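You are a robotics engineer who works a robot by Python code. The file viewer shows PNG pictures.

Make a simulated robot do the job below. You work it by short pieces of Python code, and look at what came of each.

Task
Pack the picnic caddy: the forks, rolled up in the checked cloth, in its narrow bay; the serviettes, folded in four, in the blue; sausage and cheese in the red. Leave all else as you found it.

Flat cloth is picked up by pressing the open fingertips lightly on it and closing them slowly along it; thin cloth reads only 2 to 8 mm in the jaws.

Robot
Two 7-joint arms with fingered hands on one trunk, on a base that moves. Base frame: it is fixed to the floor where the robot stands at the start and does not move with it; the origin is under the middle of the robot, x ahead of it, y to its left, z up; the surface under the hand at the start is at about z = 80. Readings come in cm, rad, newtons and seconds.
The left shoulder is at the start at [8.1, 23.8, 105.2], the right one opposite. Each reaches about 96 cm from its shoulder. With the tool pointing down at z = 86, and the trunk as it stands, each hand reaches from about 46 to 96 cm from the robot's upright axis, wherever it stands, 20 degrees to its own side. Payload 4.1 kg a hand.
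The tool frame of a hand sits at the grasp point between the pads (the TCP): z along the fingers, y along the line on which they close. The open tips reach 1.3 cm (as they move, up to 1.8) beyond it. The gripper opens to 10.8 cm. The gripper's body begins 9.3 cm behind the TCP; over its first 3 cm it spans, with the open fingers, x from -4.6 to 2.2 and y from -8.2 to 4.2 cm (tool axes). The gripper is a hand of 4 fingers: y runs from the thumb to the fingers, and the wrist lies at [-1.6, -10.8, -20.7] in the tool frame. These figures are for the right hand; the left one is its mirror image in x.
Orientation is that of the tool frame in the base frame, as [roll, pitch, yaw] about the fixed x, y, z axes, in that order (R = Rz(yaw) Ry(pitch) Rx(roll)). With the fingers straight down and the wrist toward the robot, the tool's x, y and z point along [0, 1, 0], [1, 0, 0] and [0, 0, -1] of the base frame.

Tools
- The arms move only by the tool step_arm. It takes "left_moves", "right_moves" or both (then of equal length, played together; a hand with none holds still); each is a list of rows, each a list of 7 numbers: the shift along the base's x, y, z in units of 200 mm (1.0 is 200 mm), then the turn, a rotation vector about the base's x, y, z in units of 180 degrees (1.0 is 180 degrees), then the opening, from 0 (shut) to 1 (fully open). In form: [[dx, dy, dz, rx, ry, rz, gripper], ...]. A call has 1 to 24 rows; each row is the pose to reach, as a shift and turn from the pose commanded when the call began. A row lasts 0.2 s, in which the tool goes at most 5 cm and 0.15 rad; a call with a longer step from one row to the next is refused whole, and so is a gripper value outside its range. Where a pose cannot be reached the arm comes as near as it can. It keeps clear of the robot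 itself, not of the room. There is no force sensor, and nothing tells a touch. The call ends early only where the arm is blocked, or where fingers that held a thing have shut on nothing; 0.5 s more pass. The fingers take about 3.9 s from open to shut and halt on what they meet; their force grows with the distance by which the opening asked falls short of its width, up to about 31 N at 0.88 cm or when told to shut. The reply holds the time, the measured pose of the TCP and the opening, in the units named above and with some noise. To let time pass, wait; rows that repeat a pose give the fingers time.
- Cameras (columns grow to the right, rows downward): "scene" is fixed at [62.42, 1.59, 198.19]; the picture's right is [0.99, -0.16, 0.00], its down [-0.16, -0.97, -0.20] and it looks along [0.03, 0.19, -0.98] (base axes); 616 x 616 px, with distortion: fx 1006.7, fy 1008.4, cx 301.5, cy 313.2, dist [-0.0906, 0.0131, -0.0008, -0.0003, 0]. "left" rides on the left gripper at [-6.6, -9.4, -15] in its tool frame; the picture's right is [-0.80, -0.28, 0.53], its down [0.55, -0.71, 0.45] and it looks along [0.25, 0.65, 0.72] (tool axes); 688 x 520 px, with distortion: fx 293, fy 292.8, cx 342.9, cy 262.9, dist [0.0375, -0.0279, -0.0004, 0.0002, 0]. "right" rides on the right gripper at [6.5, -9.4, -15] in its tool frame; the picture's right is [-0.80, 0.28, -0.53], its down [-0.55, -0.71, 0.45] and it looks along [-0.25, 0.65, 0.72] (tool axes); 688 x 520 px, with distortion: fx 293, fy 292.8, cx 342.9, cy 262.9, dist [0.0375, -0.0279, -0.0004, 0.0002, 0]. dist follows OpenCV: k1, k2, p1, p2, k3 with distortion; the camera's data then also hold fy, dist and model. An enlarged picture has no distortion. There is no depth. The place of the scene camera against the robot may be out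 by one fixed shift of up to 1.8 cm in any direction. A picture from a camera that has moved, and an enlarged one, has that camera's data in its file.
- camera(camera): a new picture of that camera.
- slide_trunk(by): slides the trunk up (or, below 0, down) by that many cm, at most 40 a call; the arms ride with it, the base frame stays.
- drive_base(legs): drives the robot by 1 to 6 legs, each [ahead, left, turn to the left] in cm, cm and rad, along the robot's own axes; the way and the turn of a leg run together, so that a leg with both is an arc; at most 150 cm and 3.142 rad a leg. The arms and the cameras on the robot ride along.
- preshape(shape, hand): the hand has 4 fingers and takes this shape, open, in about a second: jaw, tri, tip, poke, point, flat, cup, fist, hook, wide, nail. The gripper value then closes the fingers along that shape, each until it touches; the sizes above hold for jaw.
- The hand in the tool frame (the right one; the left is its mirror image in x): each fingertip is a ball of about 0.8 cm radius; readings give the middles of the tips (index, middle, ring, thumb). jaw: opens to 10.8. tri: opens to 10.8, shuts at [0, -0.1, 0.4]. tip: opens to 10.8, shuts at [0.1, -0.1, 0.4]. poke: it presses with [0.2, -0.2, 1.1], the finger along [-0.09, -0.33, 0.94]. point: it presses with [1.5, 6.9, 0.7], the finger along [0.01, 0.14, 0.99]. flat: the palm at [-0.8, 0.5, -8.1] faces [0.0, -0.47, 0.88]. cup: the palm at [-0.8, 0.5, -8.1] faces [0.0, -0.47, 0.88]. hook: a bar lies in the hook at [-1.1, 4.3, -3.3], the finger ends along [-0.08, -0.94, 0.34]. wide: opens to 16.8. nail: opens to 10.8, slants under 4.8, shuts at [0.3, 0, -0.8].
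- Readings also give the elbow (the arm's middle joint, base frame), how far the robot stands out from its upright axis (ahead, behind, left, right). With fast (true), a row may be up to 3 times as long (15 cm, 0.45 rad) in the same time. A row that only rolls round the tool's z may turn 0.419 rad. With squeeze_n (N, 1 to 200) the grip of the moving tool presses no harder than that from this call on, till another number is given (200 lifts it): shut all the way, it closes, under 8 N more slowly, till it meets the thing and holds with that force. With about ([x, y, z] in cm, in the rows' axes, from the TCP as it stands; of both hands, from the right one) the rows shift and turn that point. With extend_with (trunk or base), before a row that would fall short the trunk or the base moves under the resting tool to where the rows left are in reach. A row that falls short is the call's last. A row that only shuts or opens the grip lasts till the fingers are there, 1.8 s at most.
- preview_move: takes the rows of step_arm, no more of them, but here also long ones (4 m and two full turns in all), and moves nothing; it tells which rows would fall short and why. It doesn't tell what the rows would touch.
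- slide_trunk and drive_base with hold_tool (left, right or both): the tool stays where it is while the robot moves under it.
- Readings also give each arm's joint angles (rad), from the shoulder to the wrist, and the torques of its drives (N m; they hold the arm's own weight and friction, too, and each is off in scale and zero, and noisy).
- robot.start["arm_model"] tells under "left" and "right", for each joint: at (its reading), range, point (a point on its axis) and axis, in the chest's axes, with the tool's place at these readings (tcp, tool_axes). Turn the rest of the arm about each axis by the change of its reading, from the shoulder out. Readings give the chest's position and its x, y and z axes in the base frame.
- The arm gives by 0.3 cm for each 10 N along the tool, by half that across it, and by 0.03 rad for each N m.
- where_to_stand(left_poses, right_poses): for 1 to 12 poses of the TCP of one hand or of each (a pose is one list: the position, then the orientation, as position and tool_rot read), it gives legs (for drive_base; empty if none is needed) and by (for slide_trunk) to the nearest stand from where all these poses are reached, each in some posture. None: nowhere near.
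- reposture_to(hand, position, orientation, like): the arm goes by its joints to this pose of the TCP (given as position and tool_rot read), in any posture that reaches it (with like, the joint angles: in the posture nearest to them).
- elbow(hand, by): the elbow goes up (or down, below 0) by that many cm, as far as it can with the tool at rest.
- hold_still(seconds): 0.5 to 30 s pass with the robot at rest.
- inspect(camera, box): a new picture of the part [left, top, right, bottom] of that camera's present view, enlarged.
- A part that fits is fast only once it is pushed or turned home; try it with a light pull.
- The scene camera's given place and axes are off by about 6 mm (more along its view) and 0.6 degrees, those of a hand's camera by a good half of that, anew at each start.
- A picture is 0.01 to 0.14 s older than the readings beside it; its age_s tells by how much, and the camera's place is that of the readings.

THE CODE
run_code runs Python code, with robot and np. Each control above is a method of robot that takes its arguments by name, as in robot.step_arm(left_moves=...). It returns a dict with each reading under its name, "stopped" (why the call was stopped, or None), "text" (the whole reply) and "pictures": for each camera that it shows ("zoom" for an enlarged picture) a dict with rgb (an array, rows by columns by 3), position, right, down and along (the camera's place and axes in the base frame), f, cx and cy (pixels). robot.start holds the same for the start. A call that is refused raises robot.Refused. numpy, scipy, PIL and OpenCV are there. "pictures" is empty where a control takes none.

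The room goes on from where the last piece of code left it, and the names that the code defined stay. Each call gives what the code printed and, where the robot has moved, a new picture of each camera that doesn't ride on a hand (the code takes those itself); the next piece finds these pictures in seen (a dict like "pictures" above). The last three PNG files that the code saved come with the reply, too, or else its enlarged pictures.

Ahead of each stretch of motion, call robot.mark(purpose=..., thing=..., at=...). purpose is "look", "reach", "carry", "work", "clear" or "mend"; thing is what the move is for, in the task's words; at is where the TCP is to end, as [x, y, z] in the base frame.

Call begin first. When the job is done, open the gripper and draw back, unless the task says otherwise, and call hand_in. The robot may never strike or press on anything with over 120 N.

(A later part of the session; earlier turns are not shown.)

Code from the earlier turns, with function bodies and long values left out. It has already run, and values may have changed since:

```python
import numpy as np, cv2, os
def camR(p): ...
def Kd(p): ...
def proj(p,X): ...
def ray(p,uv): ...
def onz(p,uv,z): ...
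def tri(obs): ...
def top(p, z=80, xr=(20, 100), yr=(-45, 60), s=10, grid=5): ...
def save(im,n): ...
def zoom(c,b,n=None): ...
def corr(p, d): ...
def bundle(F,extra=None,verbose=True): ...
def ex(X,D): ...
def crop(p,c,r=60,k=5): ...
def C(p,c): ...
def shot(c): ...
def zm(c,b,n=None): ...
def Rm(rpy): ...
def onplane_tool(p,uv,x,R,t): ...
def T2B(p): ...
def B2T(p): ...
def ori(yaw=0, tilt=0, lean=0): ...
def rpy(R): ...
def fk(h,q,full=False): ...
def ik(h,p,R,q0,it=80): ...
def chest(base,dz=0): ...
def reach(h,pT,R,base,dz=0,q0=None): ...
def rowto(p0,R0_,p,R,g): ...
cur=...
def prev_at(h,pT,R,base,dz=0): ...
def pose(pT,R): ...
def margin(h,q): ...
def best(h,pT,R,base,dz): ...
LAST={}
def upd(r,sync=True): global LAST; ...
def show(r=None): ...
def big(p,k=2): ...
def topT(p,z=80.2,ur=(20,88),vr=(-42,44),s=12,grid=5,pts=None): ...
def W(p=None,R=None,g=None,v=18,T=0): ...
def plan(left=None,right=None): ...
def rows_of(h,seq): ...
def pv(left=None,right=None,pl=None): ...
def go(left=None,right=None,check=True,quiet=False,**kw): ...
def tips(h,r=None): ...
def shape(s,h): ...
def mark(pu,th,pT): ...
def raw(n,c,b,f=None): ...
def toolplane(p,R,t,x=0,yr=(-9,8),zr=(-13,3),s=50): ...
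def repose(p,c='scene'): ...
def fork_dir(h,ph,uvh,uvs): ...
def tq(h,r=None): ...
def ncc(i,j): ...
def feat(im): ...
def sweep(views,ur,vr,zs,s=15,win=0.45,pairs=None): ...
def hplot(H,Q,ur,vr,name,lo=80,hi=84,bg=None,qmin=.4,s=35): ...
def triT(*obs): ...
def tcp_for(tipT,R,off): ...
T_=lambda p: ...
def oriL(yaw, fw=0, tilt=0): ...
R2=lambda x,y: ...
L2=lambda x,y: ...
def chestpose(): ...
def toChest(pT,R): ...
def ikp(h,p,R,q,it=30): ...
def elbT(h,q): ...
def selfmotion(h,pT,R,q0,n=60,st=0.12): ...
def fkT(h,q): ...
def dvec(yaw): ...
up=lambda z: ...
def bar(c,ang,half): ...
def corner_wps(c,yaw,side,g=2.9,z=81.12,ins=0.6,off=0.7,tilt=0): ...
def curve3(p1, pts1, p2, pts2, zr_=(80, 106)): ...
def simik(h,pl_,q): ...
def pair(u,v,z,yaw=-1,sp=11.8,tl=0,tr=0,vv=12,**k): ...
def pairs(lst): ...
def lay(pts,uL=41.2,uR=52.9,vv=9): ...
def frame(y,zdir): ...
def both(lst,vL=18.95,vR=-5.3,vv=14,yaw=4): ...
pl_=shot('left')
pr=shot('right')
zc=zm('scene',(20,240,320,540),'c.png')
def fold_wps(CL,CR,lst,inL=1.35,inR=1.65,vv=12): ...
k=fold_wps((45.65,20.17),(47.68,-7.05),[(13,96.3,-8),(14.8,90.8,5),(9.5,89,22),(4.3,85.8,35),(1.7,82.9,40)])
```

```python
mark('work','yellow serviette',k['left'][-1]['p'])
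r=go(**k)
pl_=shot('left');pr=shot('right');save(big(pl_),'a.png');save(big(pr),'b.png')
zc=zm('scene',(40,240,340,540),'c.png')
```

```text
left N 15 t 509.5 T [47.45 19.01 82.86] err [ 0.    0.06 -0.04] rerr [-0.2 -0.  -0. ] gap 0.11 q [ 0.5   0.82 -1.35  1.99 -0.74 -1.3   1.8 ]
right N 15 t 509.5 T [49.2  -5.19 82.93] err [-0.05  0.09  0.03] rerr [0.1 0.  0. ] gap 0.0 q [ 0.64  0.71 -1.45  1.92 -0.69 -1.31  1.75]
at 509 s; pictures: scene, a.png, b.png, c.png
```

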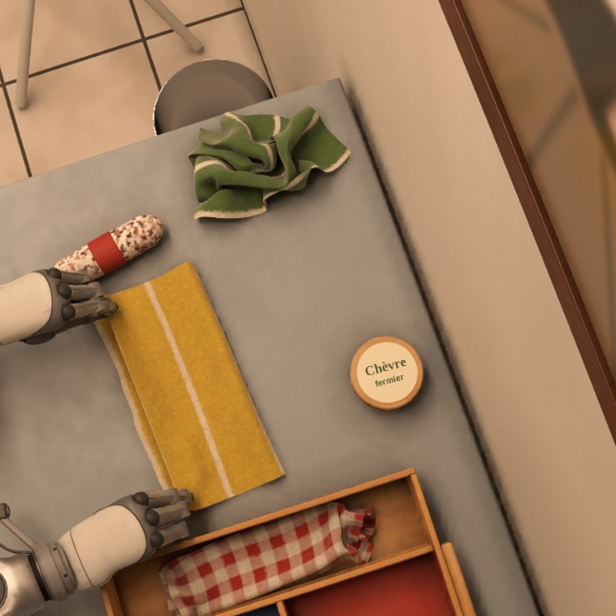

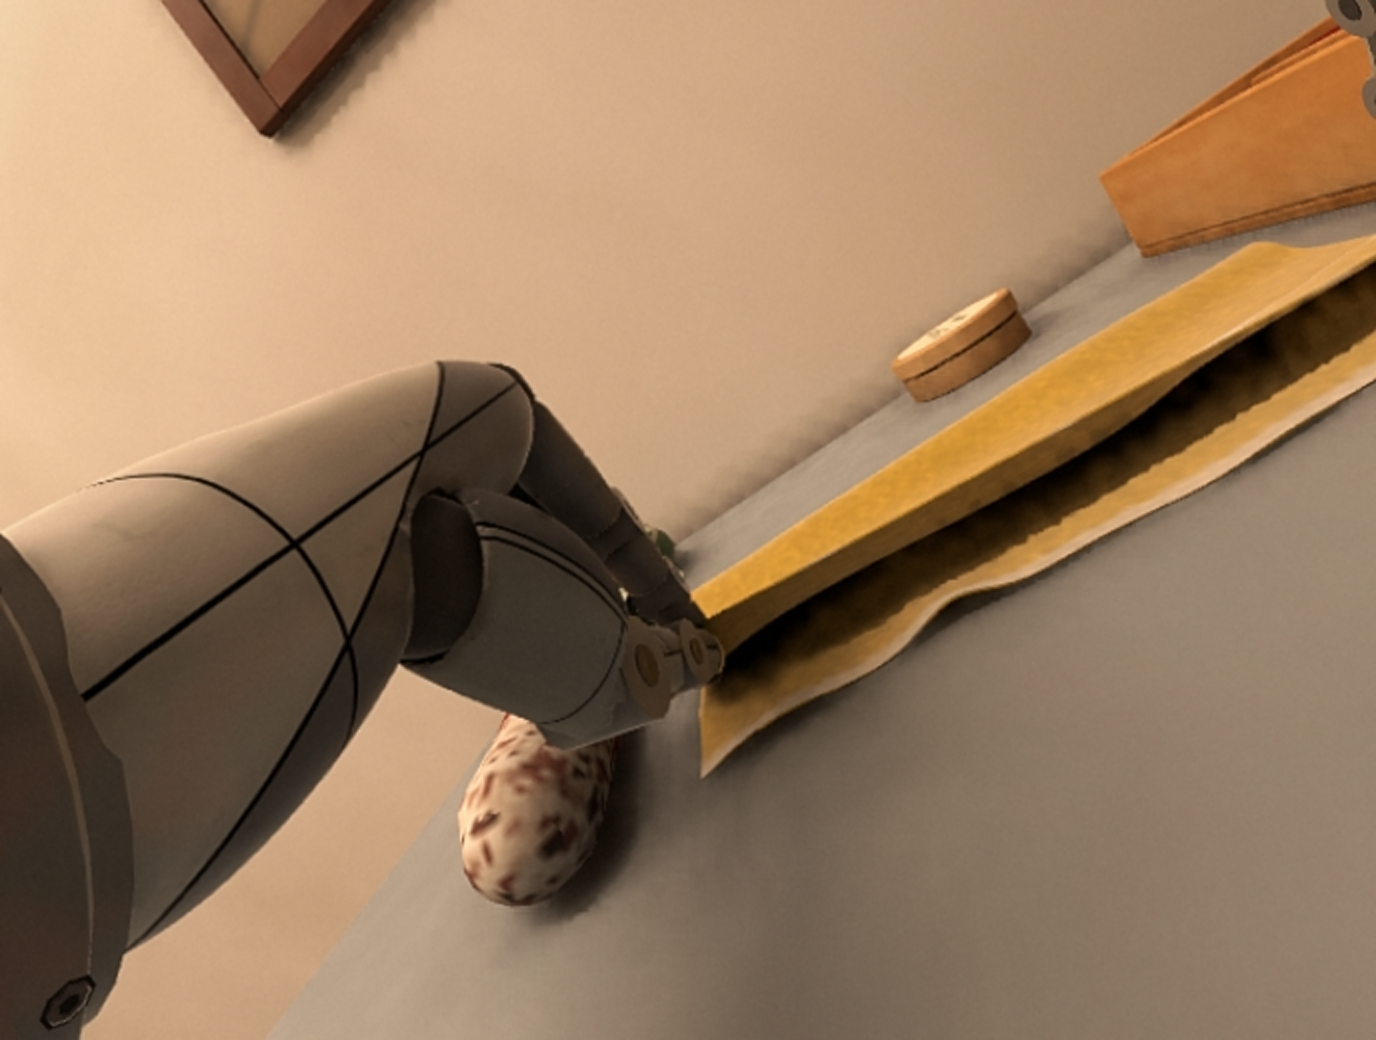

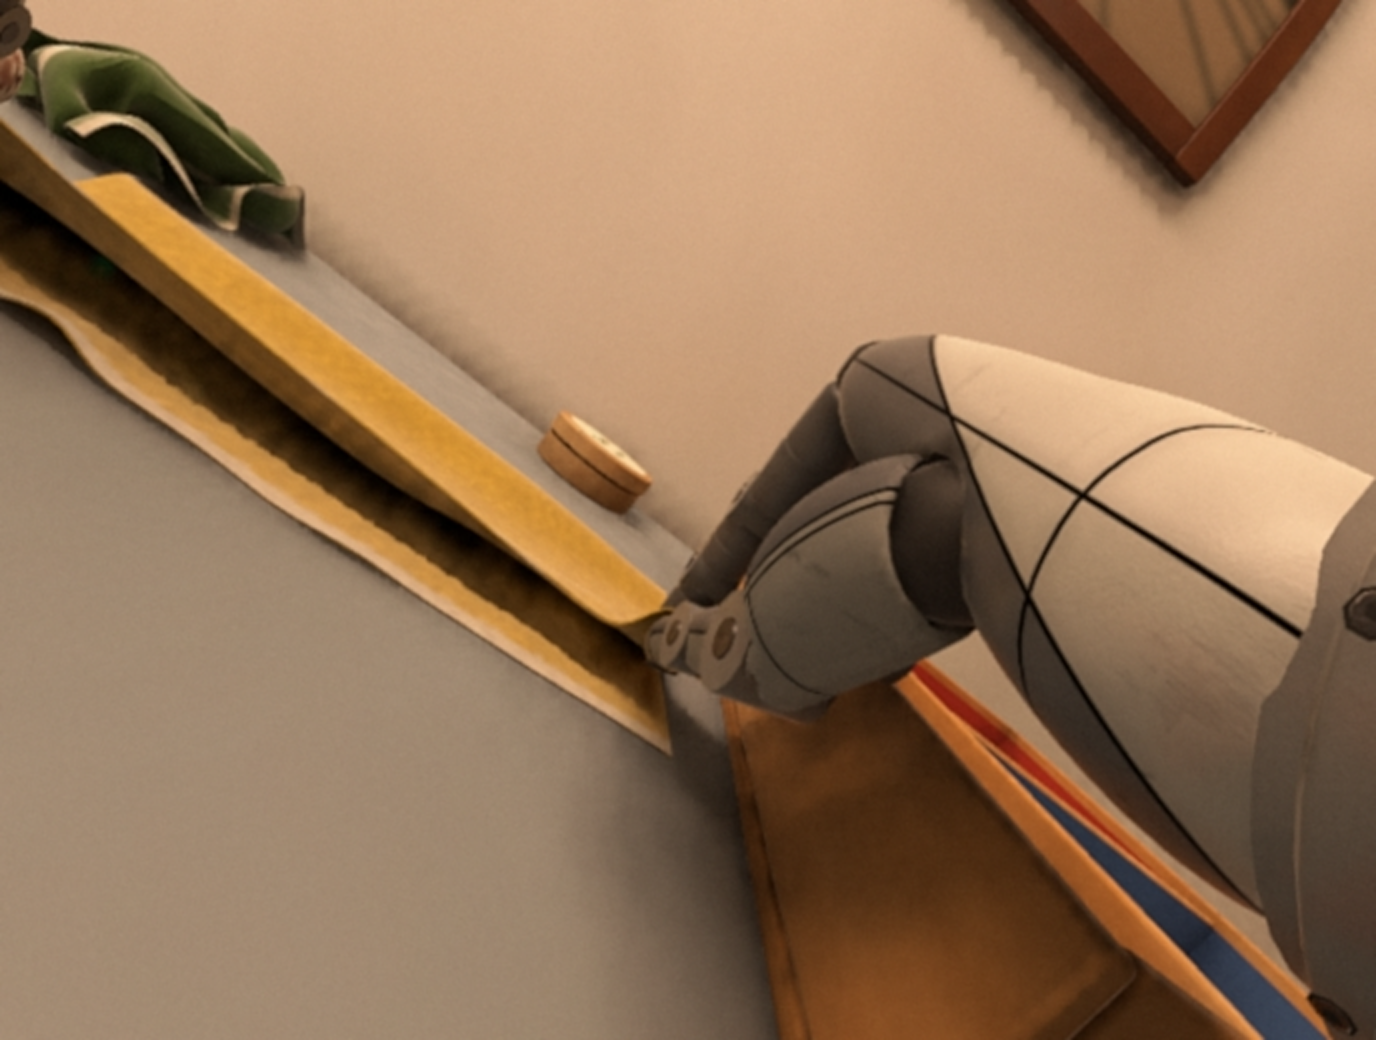

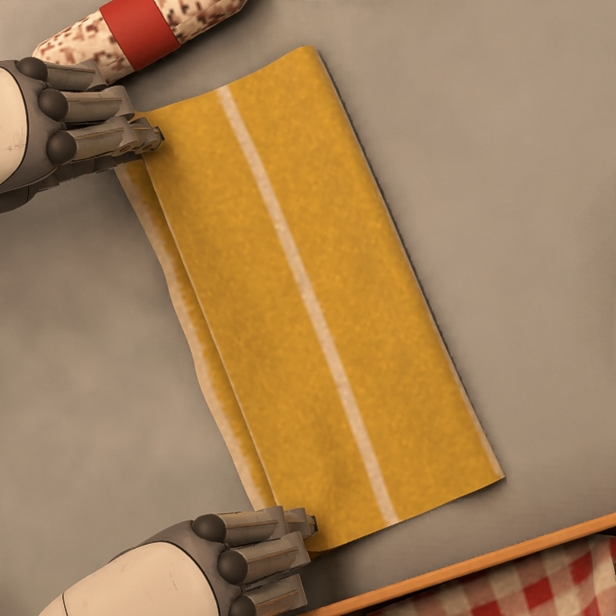

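```python
top=curve3(zc,[(155,190),(175,245),(200,310),(225,375),(250,440),(272,495)],pr,np.array([(0,118),(80,190),(200,285),(330,395),(450,495),(560,585),(620,622)])/2,(80,87));print(top)
print('hem',[B2T(onz(zc,q,80.3)).round(1) for q in [(117,172),(145,235),(170,295),(197,375),(225,440),(252,507)]])
print('crease',[B2T(onz(zc,q,81)).round(1) for q in [(313,47),(372,175),(440,330),(504,477)]])
print('stripe',[B2T(onz(zc,q,80.8)).round(1) for q in [(223,88),(285,240),(340,385),(394,523)]])
```

```text
[[47.72 15.92 83.3   0.3 ]
 [47.86 12.55 83.15  0.37]
 [48.09  8.58 82.91  0.72]
 [48.3   4.66 82.58  0.27]
 [48.52  0.75 82.31  0.62]
 [48.77 -2.56 82.25  0.14]]
hem [array([45.6, 18.3, 80.3]), array([46. , 14.2, 80.3]), array([46.4, 10.4, 80.3]), array([46.5,  5.5, 80.3]), array([46.9,  1.4, 80.3]), array([47.3, -2.7, 80.3])]
crease [array([58.8, 21.6, 81. ]), array([59.7, 13.2, 81. ]), array([60.6,  3.3, 81. ]), array([61.4, -5.8, 81. ])]
stripe [array([53. , 21. , 80.8]), array([53.7, 11.2, 80.8]), array([54.2,  2.2, 80.8]), array([54.7, -6.2, 80.8])]
at 509 s; pictures: none, as the robot has not moved
```

```python
n4=dvec(4.3);pL=B2T(cur['left'][0]);pR=B2T(cur['right'][0])
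Lw=[W(pL-0.95*n4-up(.15),v=3),W(None,None,1.9,T=1.0),W(pL-3.6*n4+up(.8),None,2.4,v=7),W(pL-3.2*n4+np.array([0,-2,6]),ori(-25,22),3.0),W((46.5,9,89),ori(-86,0),3.4)]
Rw=[W(pR-0.85*n4-up(.15),v=3),W(None,None,1.9,T=1.0),W(pR-3.5*n4+up(.8),None,2.4,v=7),W(pR+np.array([1.5,2,6]),ori(32,22),3.2),W((58.4,7.4,86),ori(92,0),4.2)]
print(pv(Lw,Rw)[2][:60])
for h in ('left','right'): print(simik(h,plan(Lw,Rw),np.array(LAST[h+'_joint angles']))[9::2])
```

```text
every row is in reach
left fingertips at the last pose, as n
[[ 0.47  0.84 -1.37  2.1  -0.75 -1.36  1.74]
 [ 0.58  0.97 -1.37  2.24 -0.5  -1.2   1.63]
 [ 0.73  1.09 -1.39  2.29 -0.2  -0.95  1.51]
 [ 0.86  1.14 -1.45  2.25 -0.01 -0.72  1.37]
 [ 1.07  1.14 -1.61  2.19  0.23 -0.51  1.16]
 [ 1.35  1.08 -1.86  2.12  0.5  -0.3   0.92]
 [ 1.64  0.95 -2.15  2.03  0.72 -0.08  0.75]
 [ 1.83  0.78 -2.38  1.94  0.79  0.14  0.72]]
[[ 0.62  0.74 -1.47  2.03 -0.68 -1.35  1.7 ]
 [ 0.75  0.85 -1.44  2.11 -0.39 -1.14  1.61]
 [ 0.93  0.94 -1.46  2.09 -0.07 -0.84  1.49]
 [ 1.07  0.94 -1.55  1.99  0.11 -0.59  1.34]
 [ 1.29  0.88 -1.74  1.85  0.34 -0.33  1.16]
 [ 1.56  0.73 -2.06  1.67  0.58 -0.01  1.01]
 [ 1.73  0.51 -2.36  1.45  0.67  0.34  1.03]
 [ 1.77  0.36 -2.52  1.24  0.65  0.58  1.1 ]]
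at 509 s; pictures: scene
```

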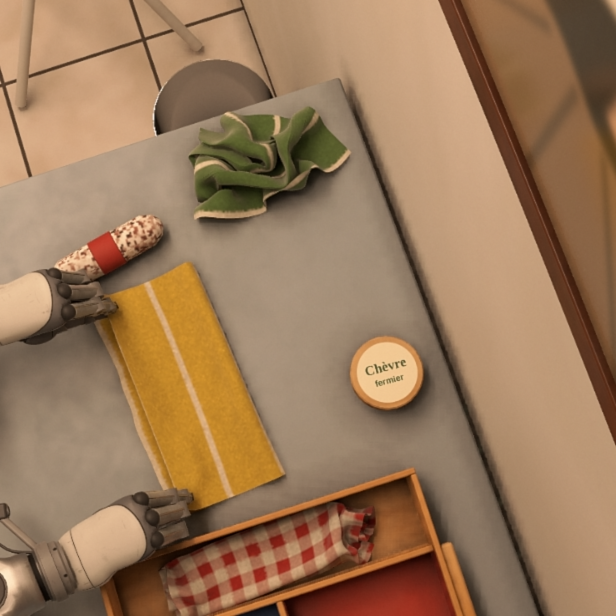

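```python
def tryp(a,t1,l1,b,t2,l2):
    Lw=[W(pL-0.95*n4-up(.15),v=3),W(None,None,1.9,T=1.0),W(pL-3.6*n4+up(.8),None,2.4,v=7),W(pL-3.2*n4+np.array([0,-1,7]),ori(-a,t1,-l1),3.0),W((45.5,13,91),ori(-b,t2,-l2),3.2),W((46.5,9,89),ori(-86,0),3.4)]
    Rw=[W(pR-0.85*n4-up(.15),v=3),W(None,None,1.9,T=1.0),W(pR-3.5*n4+up(.8),None,2.4,v=7),W(pR+np.array([0,1,7]),ori(a+6,t1,l1),3.2),W((54,2,90),ori(b+6,t2,l2),3.8),W((58.4,7.4,86),ori(92,0),4.2)]
    pl=plan(Lw,Rw);o={}
    for h in ('left','right'): o[h]=simik(h,pl,np.array(LAST[h+'_joint angles']))
    return Lw,Rw,o
for args in [(0,10,0,35,-8,0),(0,5,0,30,-15,0),(0,10,0,35,-8,10),(0,10,0,35,-8,-10),(0,0,0,40,-5,0)]:
    Lw,Rw,o=tryp(*args);print(args,len(o['left']))
    for h in o: print('  ',h,o[h][-1],'max q6',o[h][:,5].max().round(2))
```

```text
(0, 10, 0, 35, -8, 0) 30
   left [ 1.06  0.87 -1.16  1.98  1.47 -0.92 -0.29] max q6 -0.92
   right [ 1.21  0.45 -1.15  1.28  1.67 -1.01 -0.7 ] max q6 -0.94
(0, 5, 0, 30, -15, 0) 31
   left [ 0.99  0.84 -1.07  1.97  1.44 -1.   -0.3 ] max q6 -1.0
   right [ 1.17  0.43 -1.08  1.28  1.61 -1.06 -0.7 ] max q6 -1.03
(0, 10, 0, 35, -8, 10) 31
   left [ 1.08  0.88 -1.2   1.98  1.48 -0.89 -0.29] max q6 -0.89
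   right [ 1.23  0.46 -1.19  1.28  1.7  -0.99 -0.71] max q6 -0.9
(0, 10, 0, 35, -8, -10) 30
   left [ 1.03  0.86 -1.12  1.98  1.46 -0.95 -0.29] max q6 -0.95
   right [ 1.19  0.44 -1.12  1.28  1.65 -1.03 -0.7 ] max q6 -0.98
(0, 0, 0, 40, -5, 0) 34
   left [ 1.06  0.87 -1.17  1.98  1.47 -0.91 -0.29] max q6 -0.91
   right [ 1.22  0.45 -1.17  1.28  1.69 -1.   -0.7 ] max q6 -0.91
at 509 s; pictures: none, as the robot has not moved
```

```python
Lw,Rw,o=tryp(5,12,0,38,-4,0);print([o[h][:,5].max().round(2) for h in o]);assert max(o[h][:,5].max() for h in o)<-0.6
mark('work','yellow serviette',Lw[0]['p'])
r=go(Lw[:2],Rw[:2],quiet=True)
mark('reach','yellow serviette, middle of the strip',Rw[-1]['p'])
r=go(Lw[2:],Rw[2:])
pl_=shot('left');pr=shot('right');save(big(pl_),'a.png');save(big(pr),'b.png')
save(np.hstack([topT(pl_,80.5,(40,66),(-10,26),18,2),topT(pr,80.5,(40,66),(-10,26),18,2)]),'c.png')
```

```text
[np.float64(-0.8), np.float64(-0.82)]
left N 22 t 517.9 T [46.5   9.08 88.94] err [-0.    0.08 -0.06] rerr [-0.   0.3 -0.1] gap 3.25 q [ 1.16  0.91 -1.29  2.    1.51 -0.81 -0.26]
right N 22 t 517.9 T [58.38  7.49 86.03] err [-0.02  0.09  0.03] rerr [-0.   0.1 -0.1] gap 4.07 q [ 1.25  0.48 -1.23  1.32  1.73 -0.95 -0.68]
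at 518 s; pictures: scene, a.png, b.png, c.png
```

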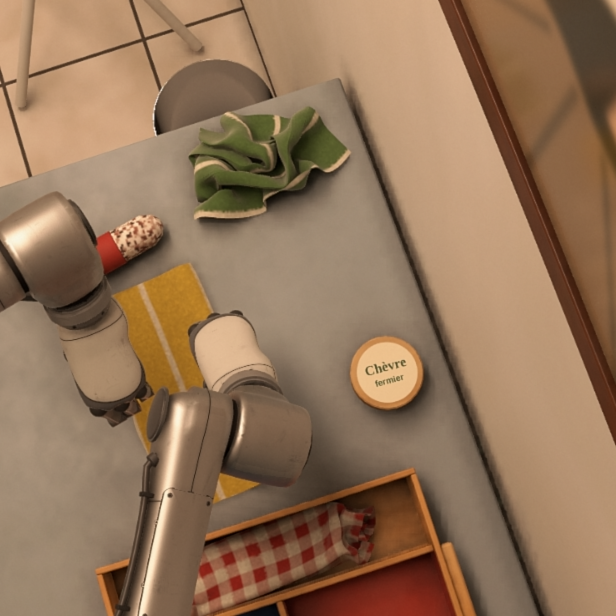

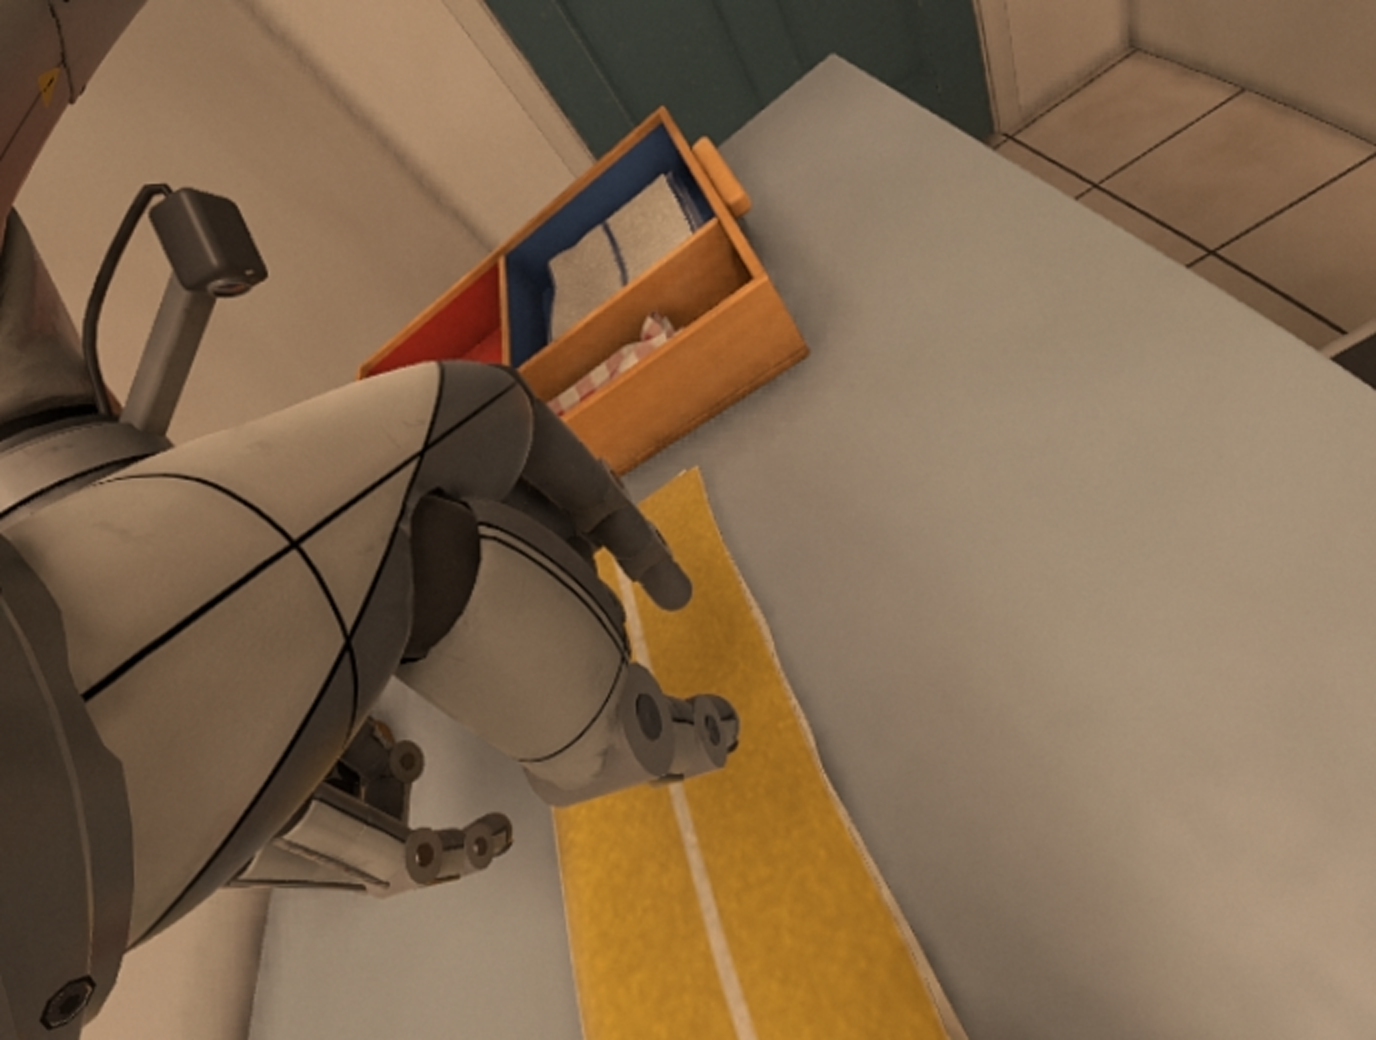

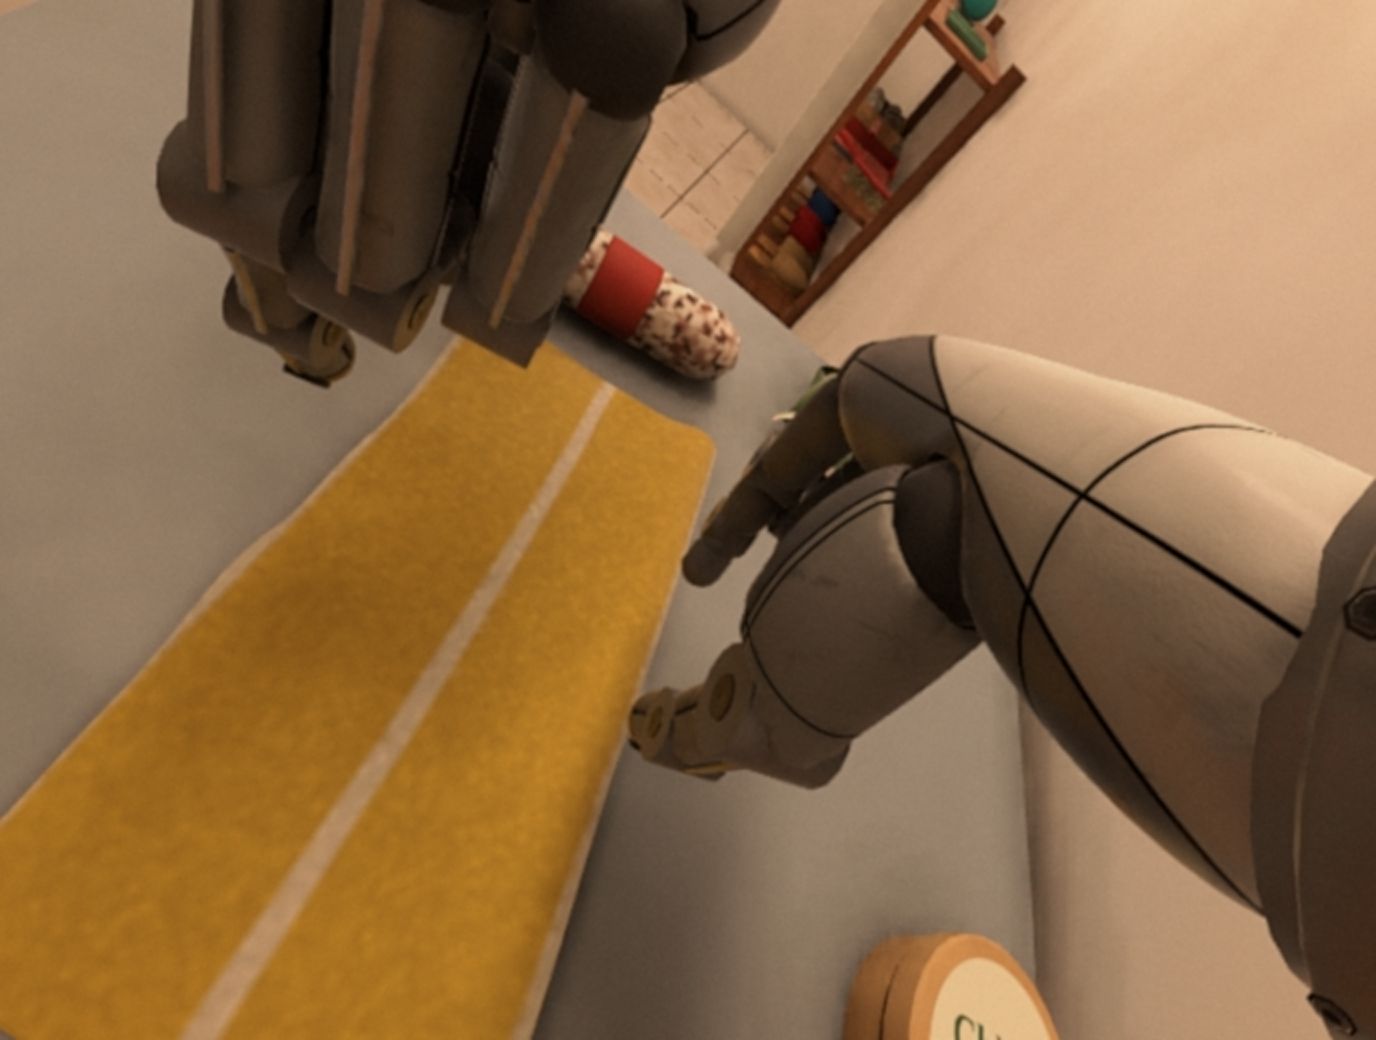

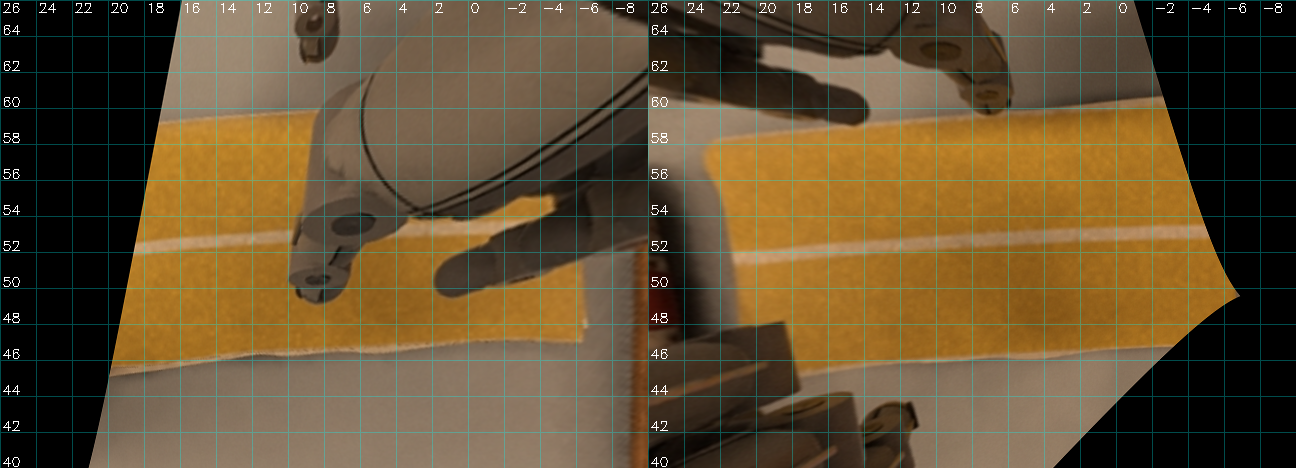

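```python
PR=np.array([58.35,7.65,81.12])
mark('reach','yellow serviette, middle of the strip',PR)
r=go(right=[W(PR+up(1.4),ori(94.5,0.5),4.2,v=8),W(PR,v=3),W(PR-up(.1),ori(94.5,1.2),0.3,T=3.0),W(None,None,0,T=.5)]);print(tips('right'))
pr=shot('right');c=proj(pr,T2B(PR))
zb=zm('right',(c[0]-130,c[1]-90,c[0]+110,c[1]+90),'b.png')
pl_=shot('left');save(big(pl_),'a.png')
```

```text
right N 24 t 523.4 T [58.35  7.78 81.29] err [-0.    0.13  0.27] rerr [-0.2 -0.1  0. ] gap 1.1 q [ 1.2   0.41 -1.23  1.2   1.75 -0.94 -0.84]
[[58.05  8.59 81.13]
 [59.34  7.51 87.67]
 [61.07  7.5  88.47]
 [58.31  6.93 81.15]]
at 523 s; pictures: scene, b.png, a.png
```

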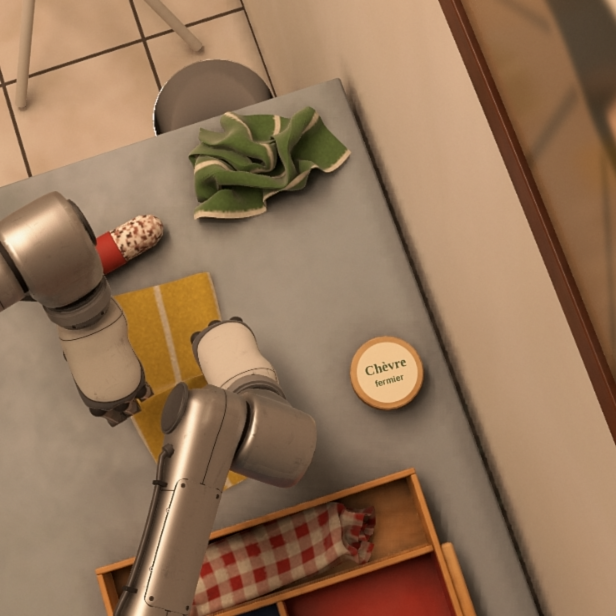

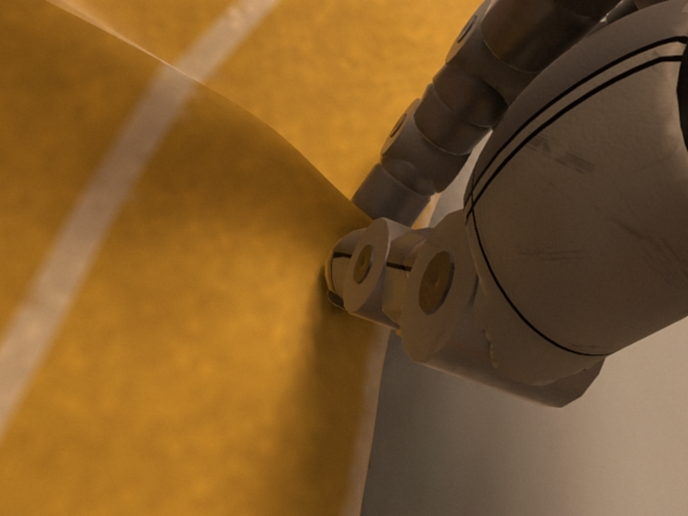

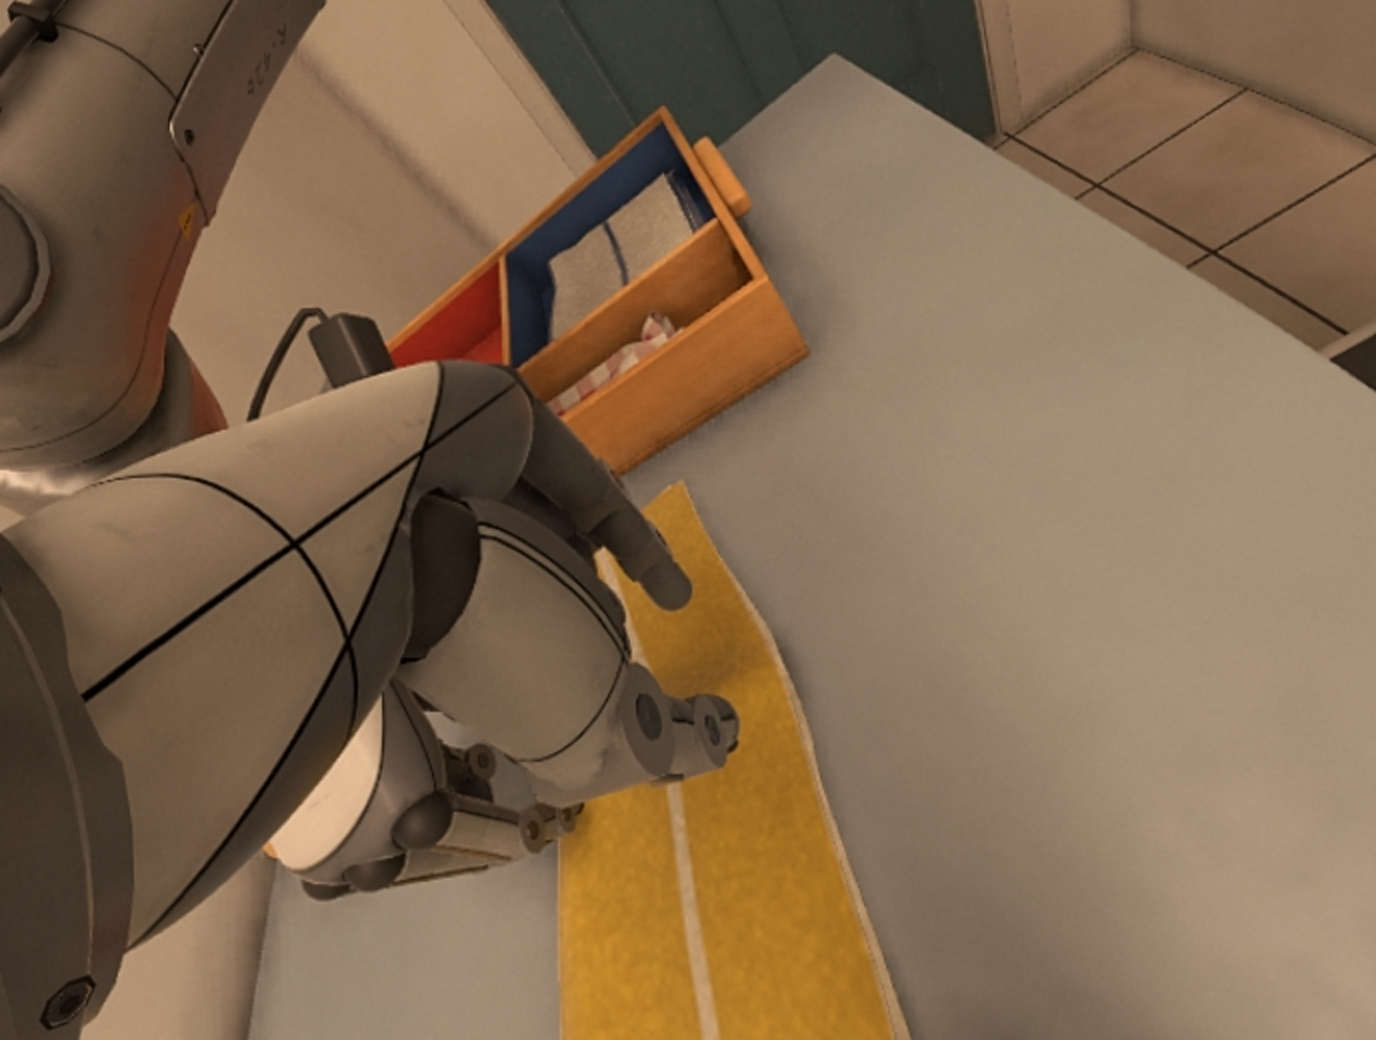

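```python
za=zm('left',(300,270,480,405),'a.png')
zb=zm('right',(40,190,280,370),'b.png')
save(np.hstack([topT(pl_,80.5,(40,66),(-10,26),18,2),topT(pr,80.5,(40,66),(-10,26),18,2)]),'c.png')
```

```text
at 523 s; pictures: a.png, b.png, c.png
```

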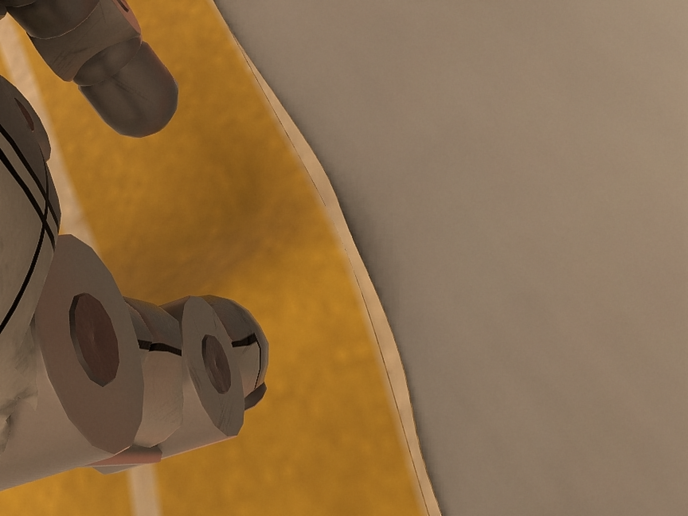

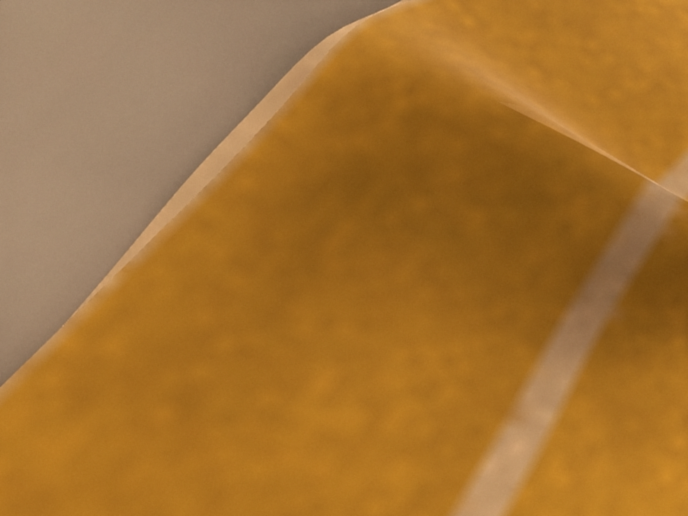

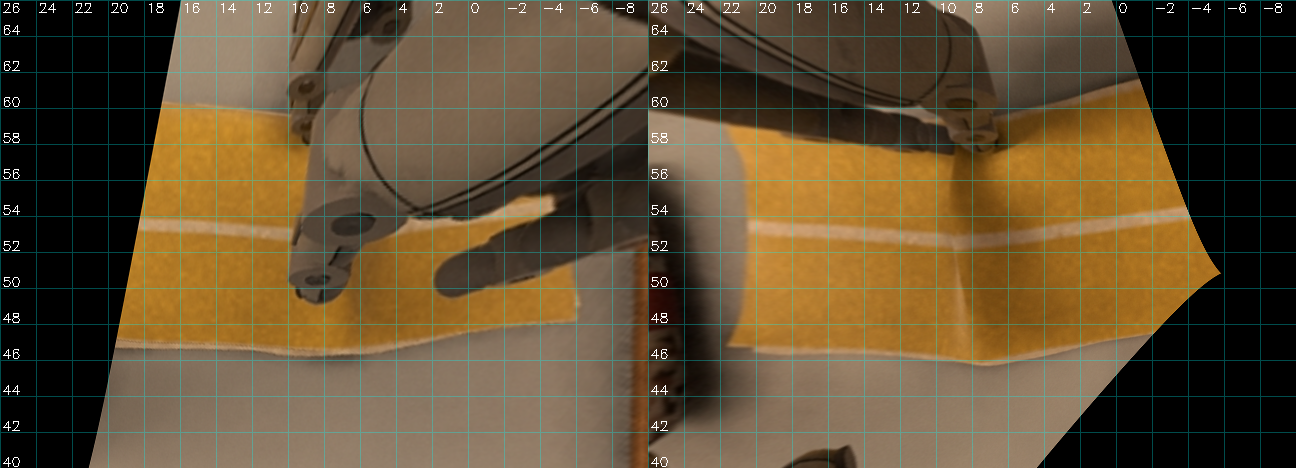

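```python
mark('work','yellow serviette',(58,7.65,86.5))
r=go(left=[W((46.6,7.4,86.8),ori(-87,0),3.6,v=5)],right=[W((58.0,7.65,86.5),ori(93,0),v=6)]);print(tips('right'))
pl_=shot('left');pr=shot('right')
za=zm('left',(290,220,490,370),'a.png')
zb=zm('right',(60,170,380,410),'b.png')
save(big(pl_),'c.png')
```

```text
left N 6 t 525.8 T [46.63  7.48 86.79] err [ 0.03  0.08 -0.01] rerr [-0.2 -0.   0. ] gap 3.42 q [ 1.14  0.85 -1.31  1.96  1.47 -0.8  -0.27]
right N 6 t 525.8 T [57.98  7.66 86.5 ] err [-0.02  0.01  0.  ] rerr [0.3 0.2 0.3] gap 0.91 q [ 1.26  0.49 -1.23  1.32  1.75 -0.96 -0.71]
[[57.7   8.48 86.34]
 [58.99  7.44 92.88]
 [60.73  7.41 93.67]
 [57.93  6.81 86.38]]
at 526 s; pictures: scene, a.png, b.png, c.png
```

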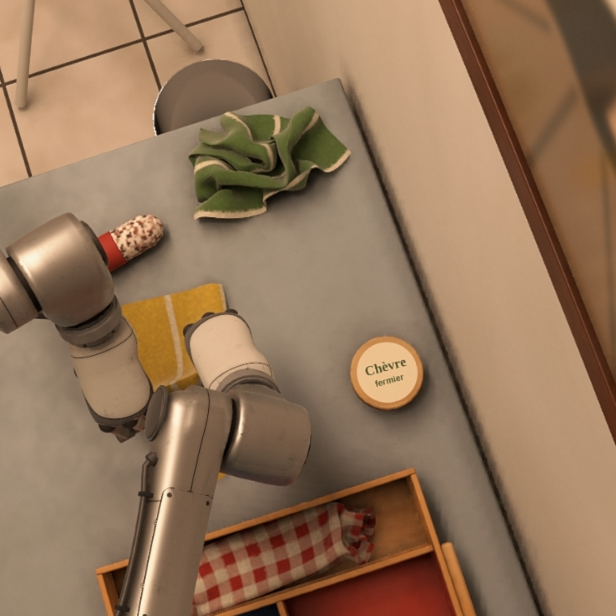

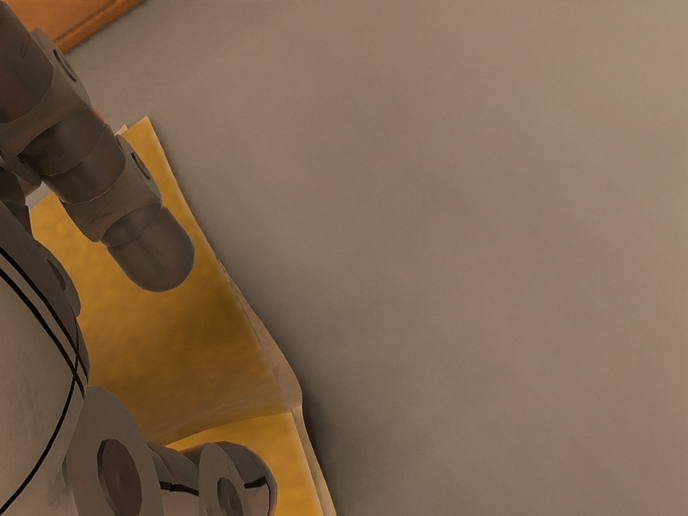

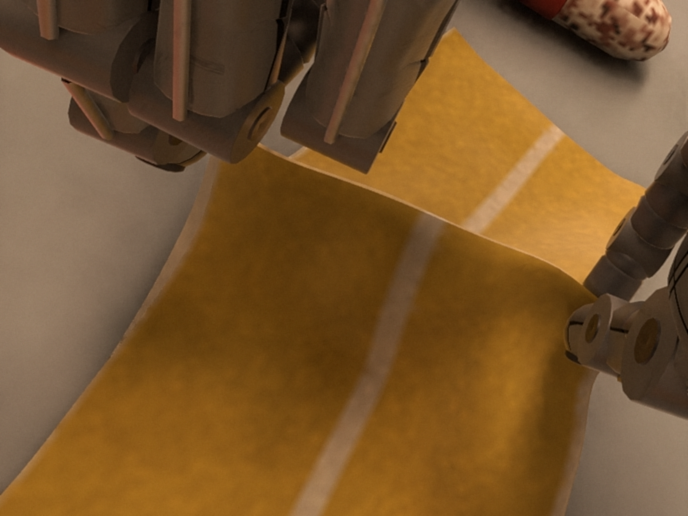

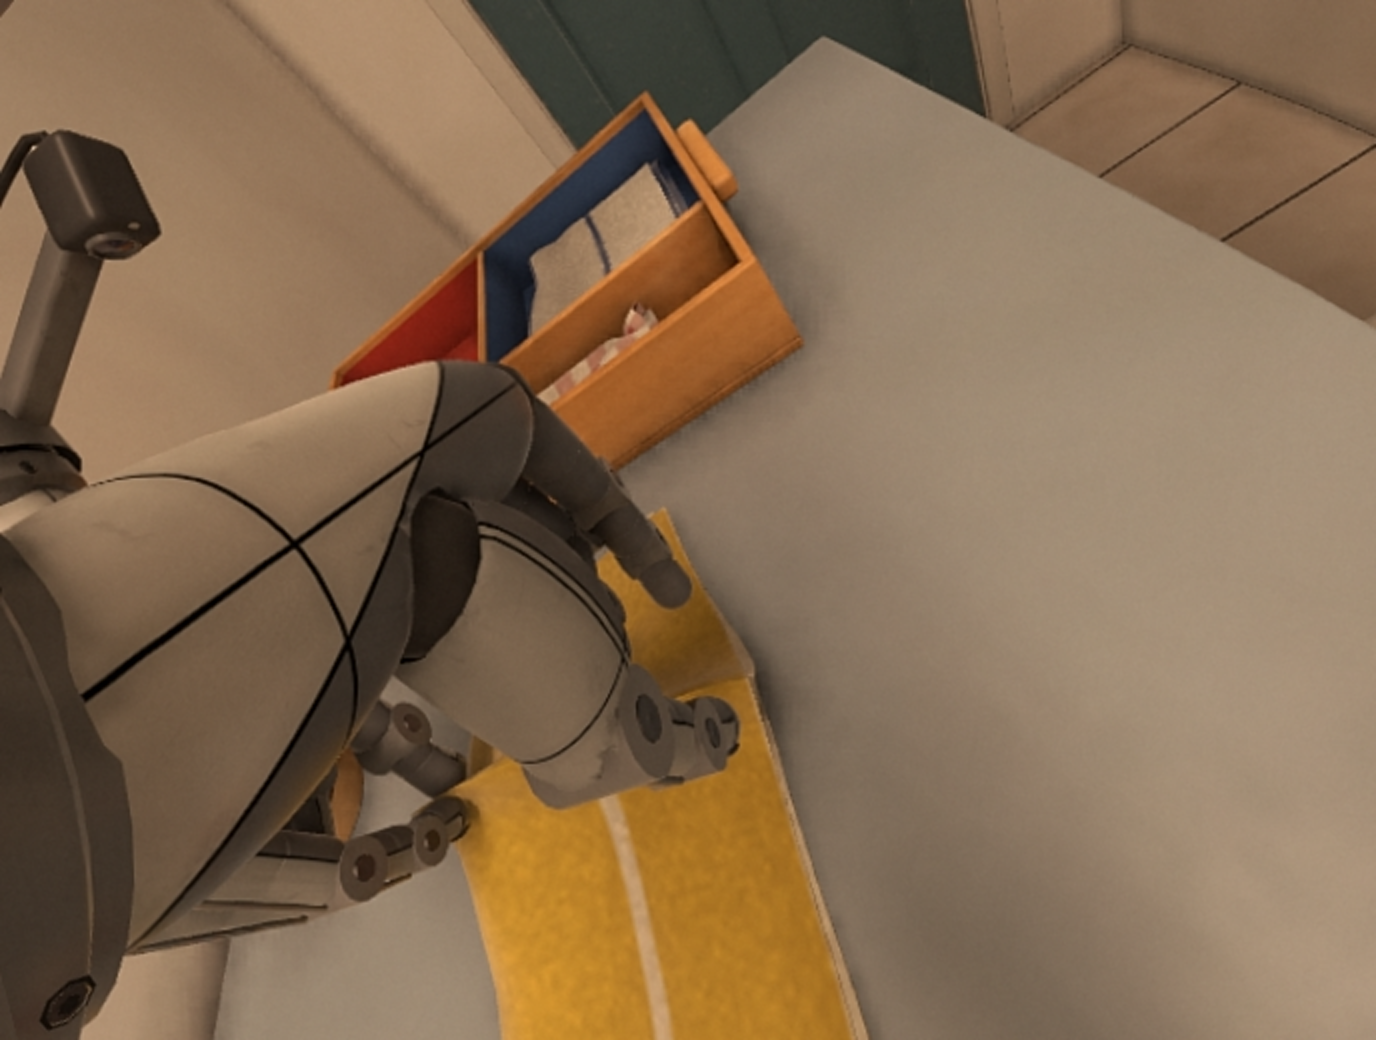

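```python
print('ridge',curve3(za,[(298,408),(260,416),(220,426),(175,443)],zb,[(200,122),(260,147),(340,177),(430,213),(500,243),(560,268)],(80,88)))
print('edge R',curve3(za,[(302,395),(285,355),(255,312),(225,268),(190,205)],zb,[(225,135),(212,160),(195,205),(170,260),(140,312),(115,352),(60,425),(0,495)],(80,88)))
print('stripe top',triT((zb,(432,214)),(pl_,(300,385))))
```

```text
ridge [[46.3   7.67 83.15  0.56]
 [47.02  7.61 83.51  0.07]
 [47.77  7.58 83.9   0.72]
 [48.68  7.63 84.26  0.72]]
edge R [[46.11  7.48 83.21  0.63]
 [46.65  5.75 81.83  0.45]
 [47.22  4.01 81.23  0.37]
 [47.68  2.32 81.05  0.04]
 [48.14 -0.18 80.9   0.41]]
stripe top (array([52.27,  8.65, 84.42]), [0.16, 0.16])
at 526 s; pictures: none, as the robot has not moved
```

```python
PL=np.array([47.7,7.55,82.4])
mark('reach','yellow serviette, middle of the strip',PL)
r=go(left=[W(PL+up(2.2),ori(-90,0),3.2,v=6),W(PL,v=5),W(None,None,0.3,T=1.6),W(None,None,0,T=.5)]);print(tips('left'))
pl_=shot('left');pr=shot('right')
za=zm('left',(290,250,490,400),'a.png')
zb=zm('right',(60,170,380,410),'b.png')
```

```text
left N 16 t 531.1 T [47.72  7.61 82.38] err [ 0.02  0.06 -0.02] rerr [-0.3  0.2  0.2] gap 0.61 q [ 1.1   0.8  -1.35  1.84  1.52 -0.77 -0.44]
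[[47.55  6.89 82.16]
 [48.82  7.88 88.7 ]
 [50.44  8.01 89.47]
 [47.72  8.41 82.18]]
at 531 s; pictures: scene, a.png, b.png
```

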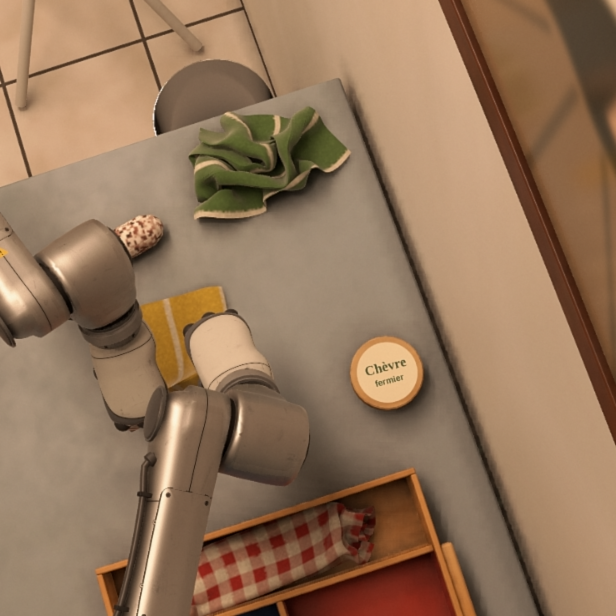

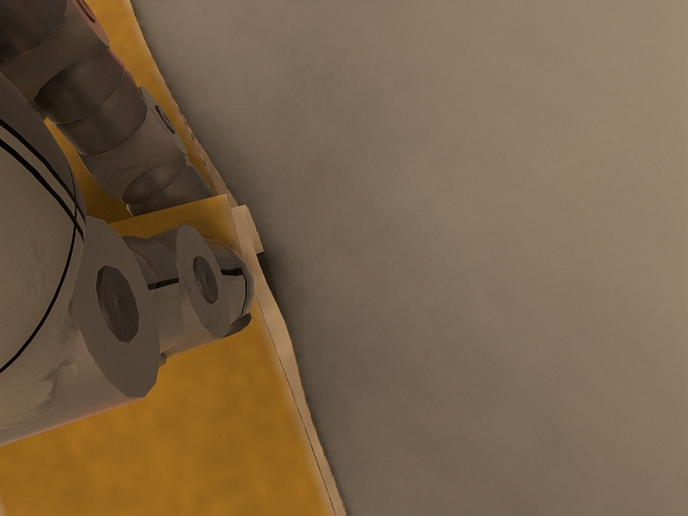

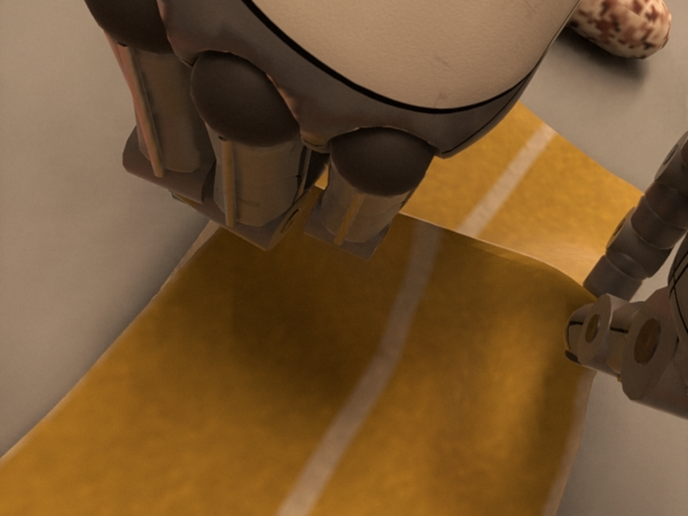

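```python
k=pairs([pair(52.6,7.6,89,0.5,11.0,vv=8),pair(52,6,96.5,0,11.0,vv=10),pair(49.5,-3,100.5,-1,11.0,vv=12),pair(47,-11.5,99.6,-1,11.0,vv=12)])
print(pv(**k)[2][:60])
o={h:simik(h,plan(**k),np.array(LAST[h+'_joint angles'])) for h in ('left','right')};print([(o[h][-1],o[h][:,5].max()) for h in o])
assert max(o[h][:,5].max() for h in o)<-0.4
mark('carry','yellow serviette',(47,-11.5,99.6))
r=go(**k);print(tips('left')[[0,3]],tips('right')[[0,3]])
pl_=shot('left');pr=shot('right');save(big(pl_),'a.png');save(big(pr),'b.png')
```

```text
every row is in reach
left fingertips at the last pose, as n
[(array([ 1.45,  0.53, -1.3 ,  1.93,  1.45, -0.9 ,  0.1 ]), np.float64(-0.7800084579461096)), (array([ 1.24,  1.05, -1.1 ,  1.81,  1.91, -1.06, -0.63]), np.float64(-0.9479544944863131))]
left N 17 t 535.8 T [ 41.51 -11.41  99.52] err [ 0.01 -0.   -0.08] rerr [-0.   0.2  0. ] gap 0.46 q [ 1.45  0.54 -1.29  1.94  1.45 -0.9   0.11]
right N 17 t 535.8 T [ 52.44 -11.6   99.6 ] err [-0.06 -0.01  0.  ] rerr [0.1 0.3 0.2] gap 0.91 q [ 1.25  1.05 -1.1   1.82  1.92 -1.06 -0.62]
[[ 41.29 -12.24  99.18]
 [ 41.49 -10.69  99.27]] [[ 52.22 -10.77  99.43]
 [ 52.32 -12.45  99.48]]
at 536 s; pictures: scene, a.png, b.png
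```

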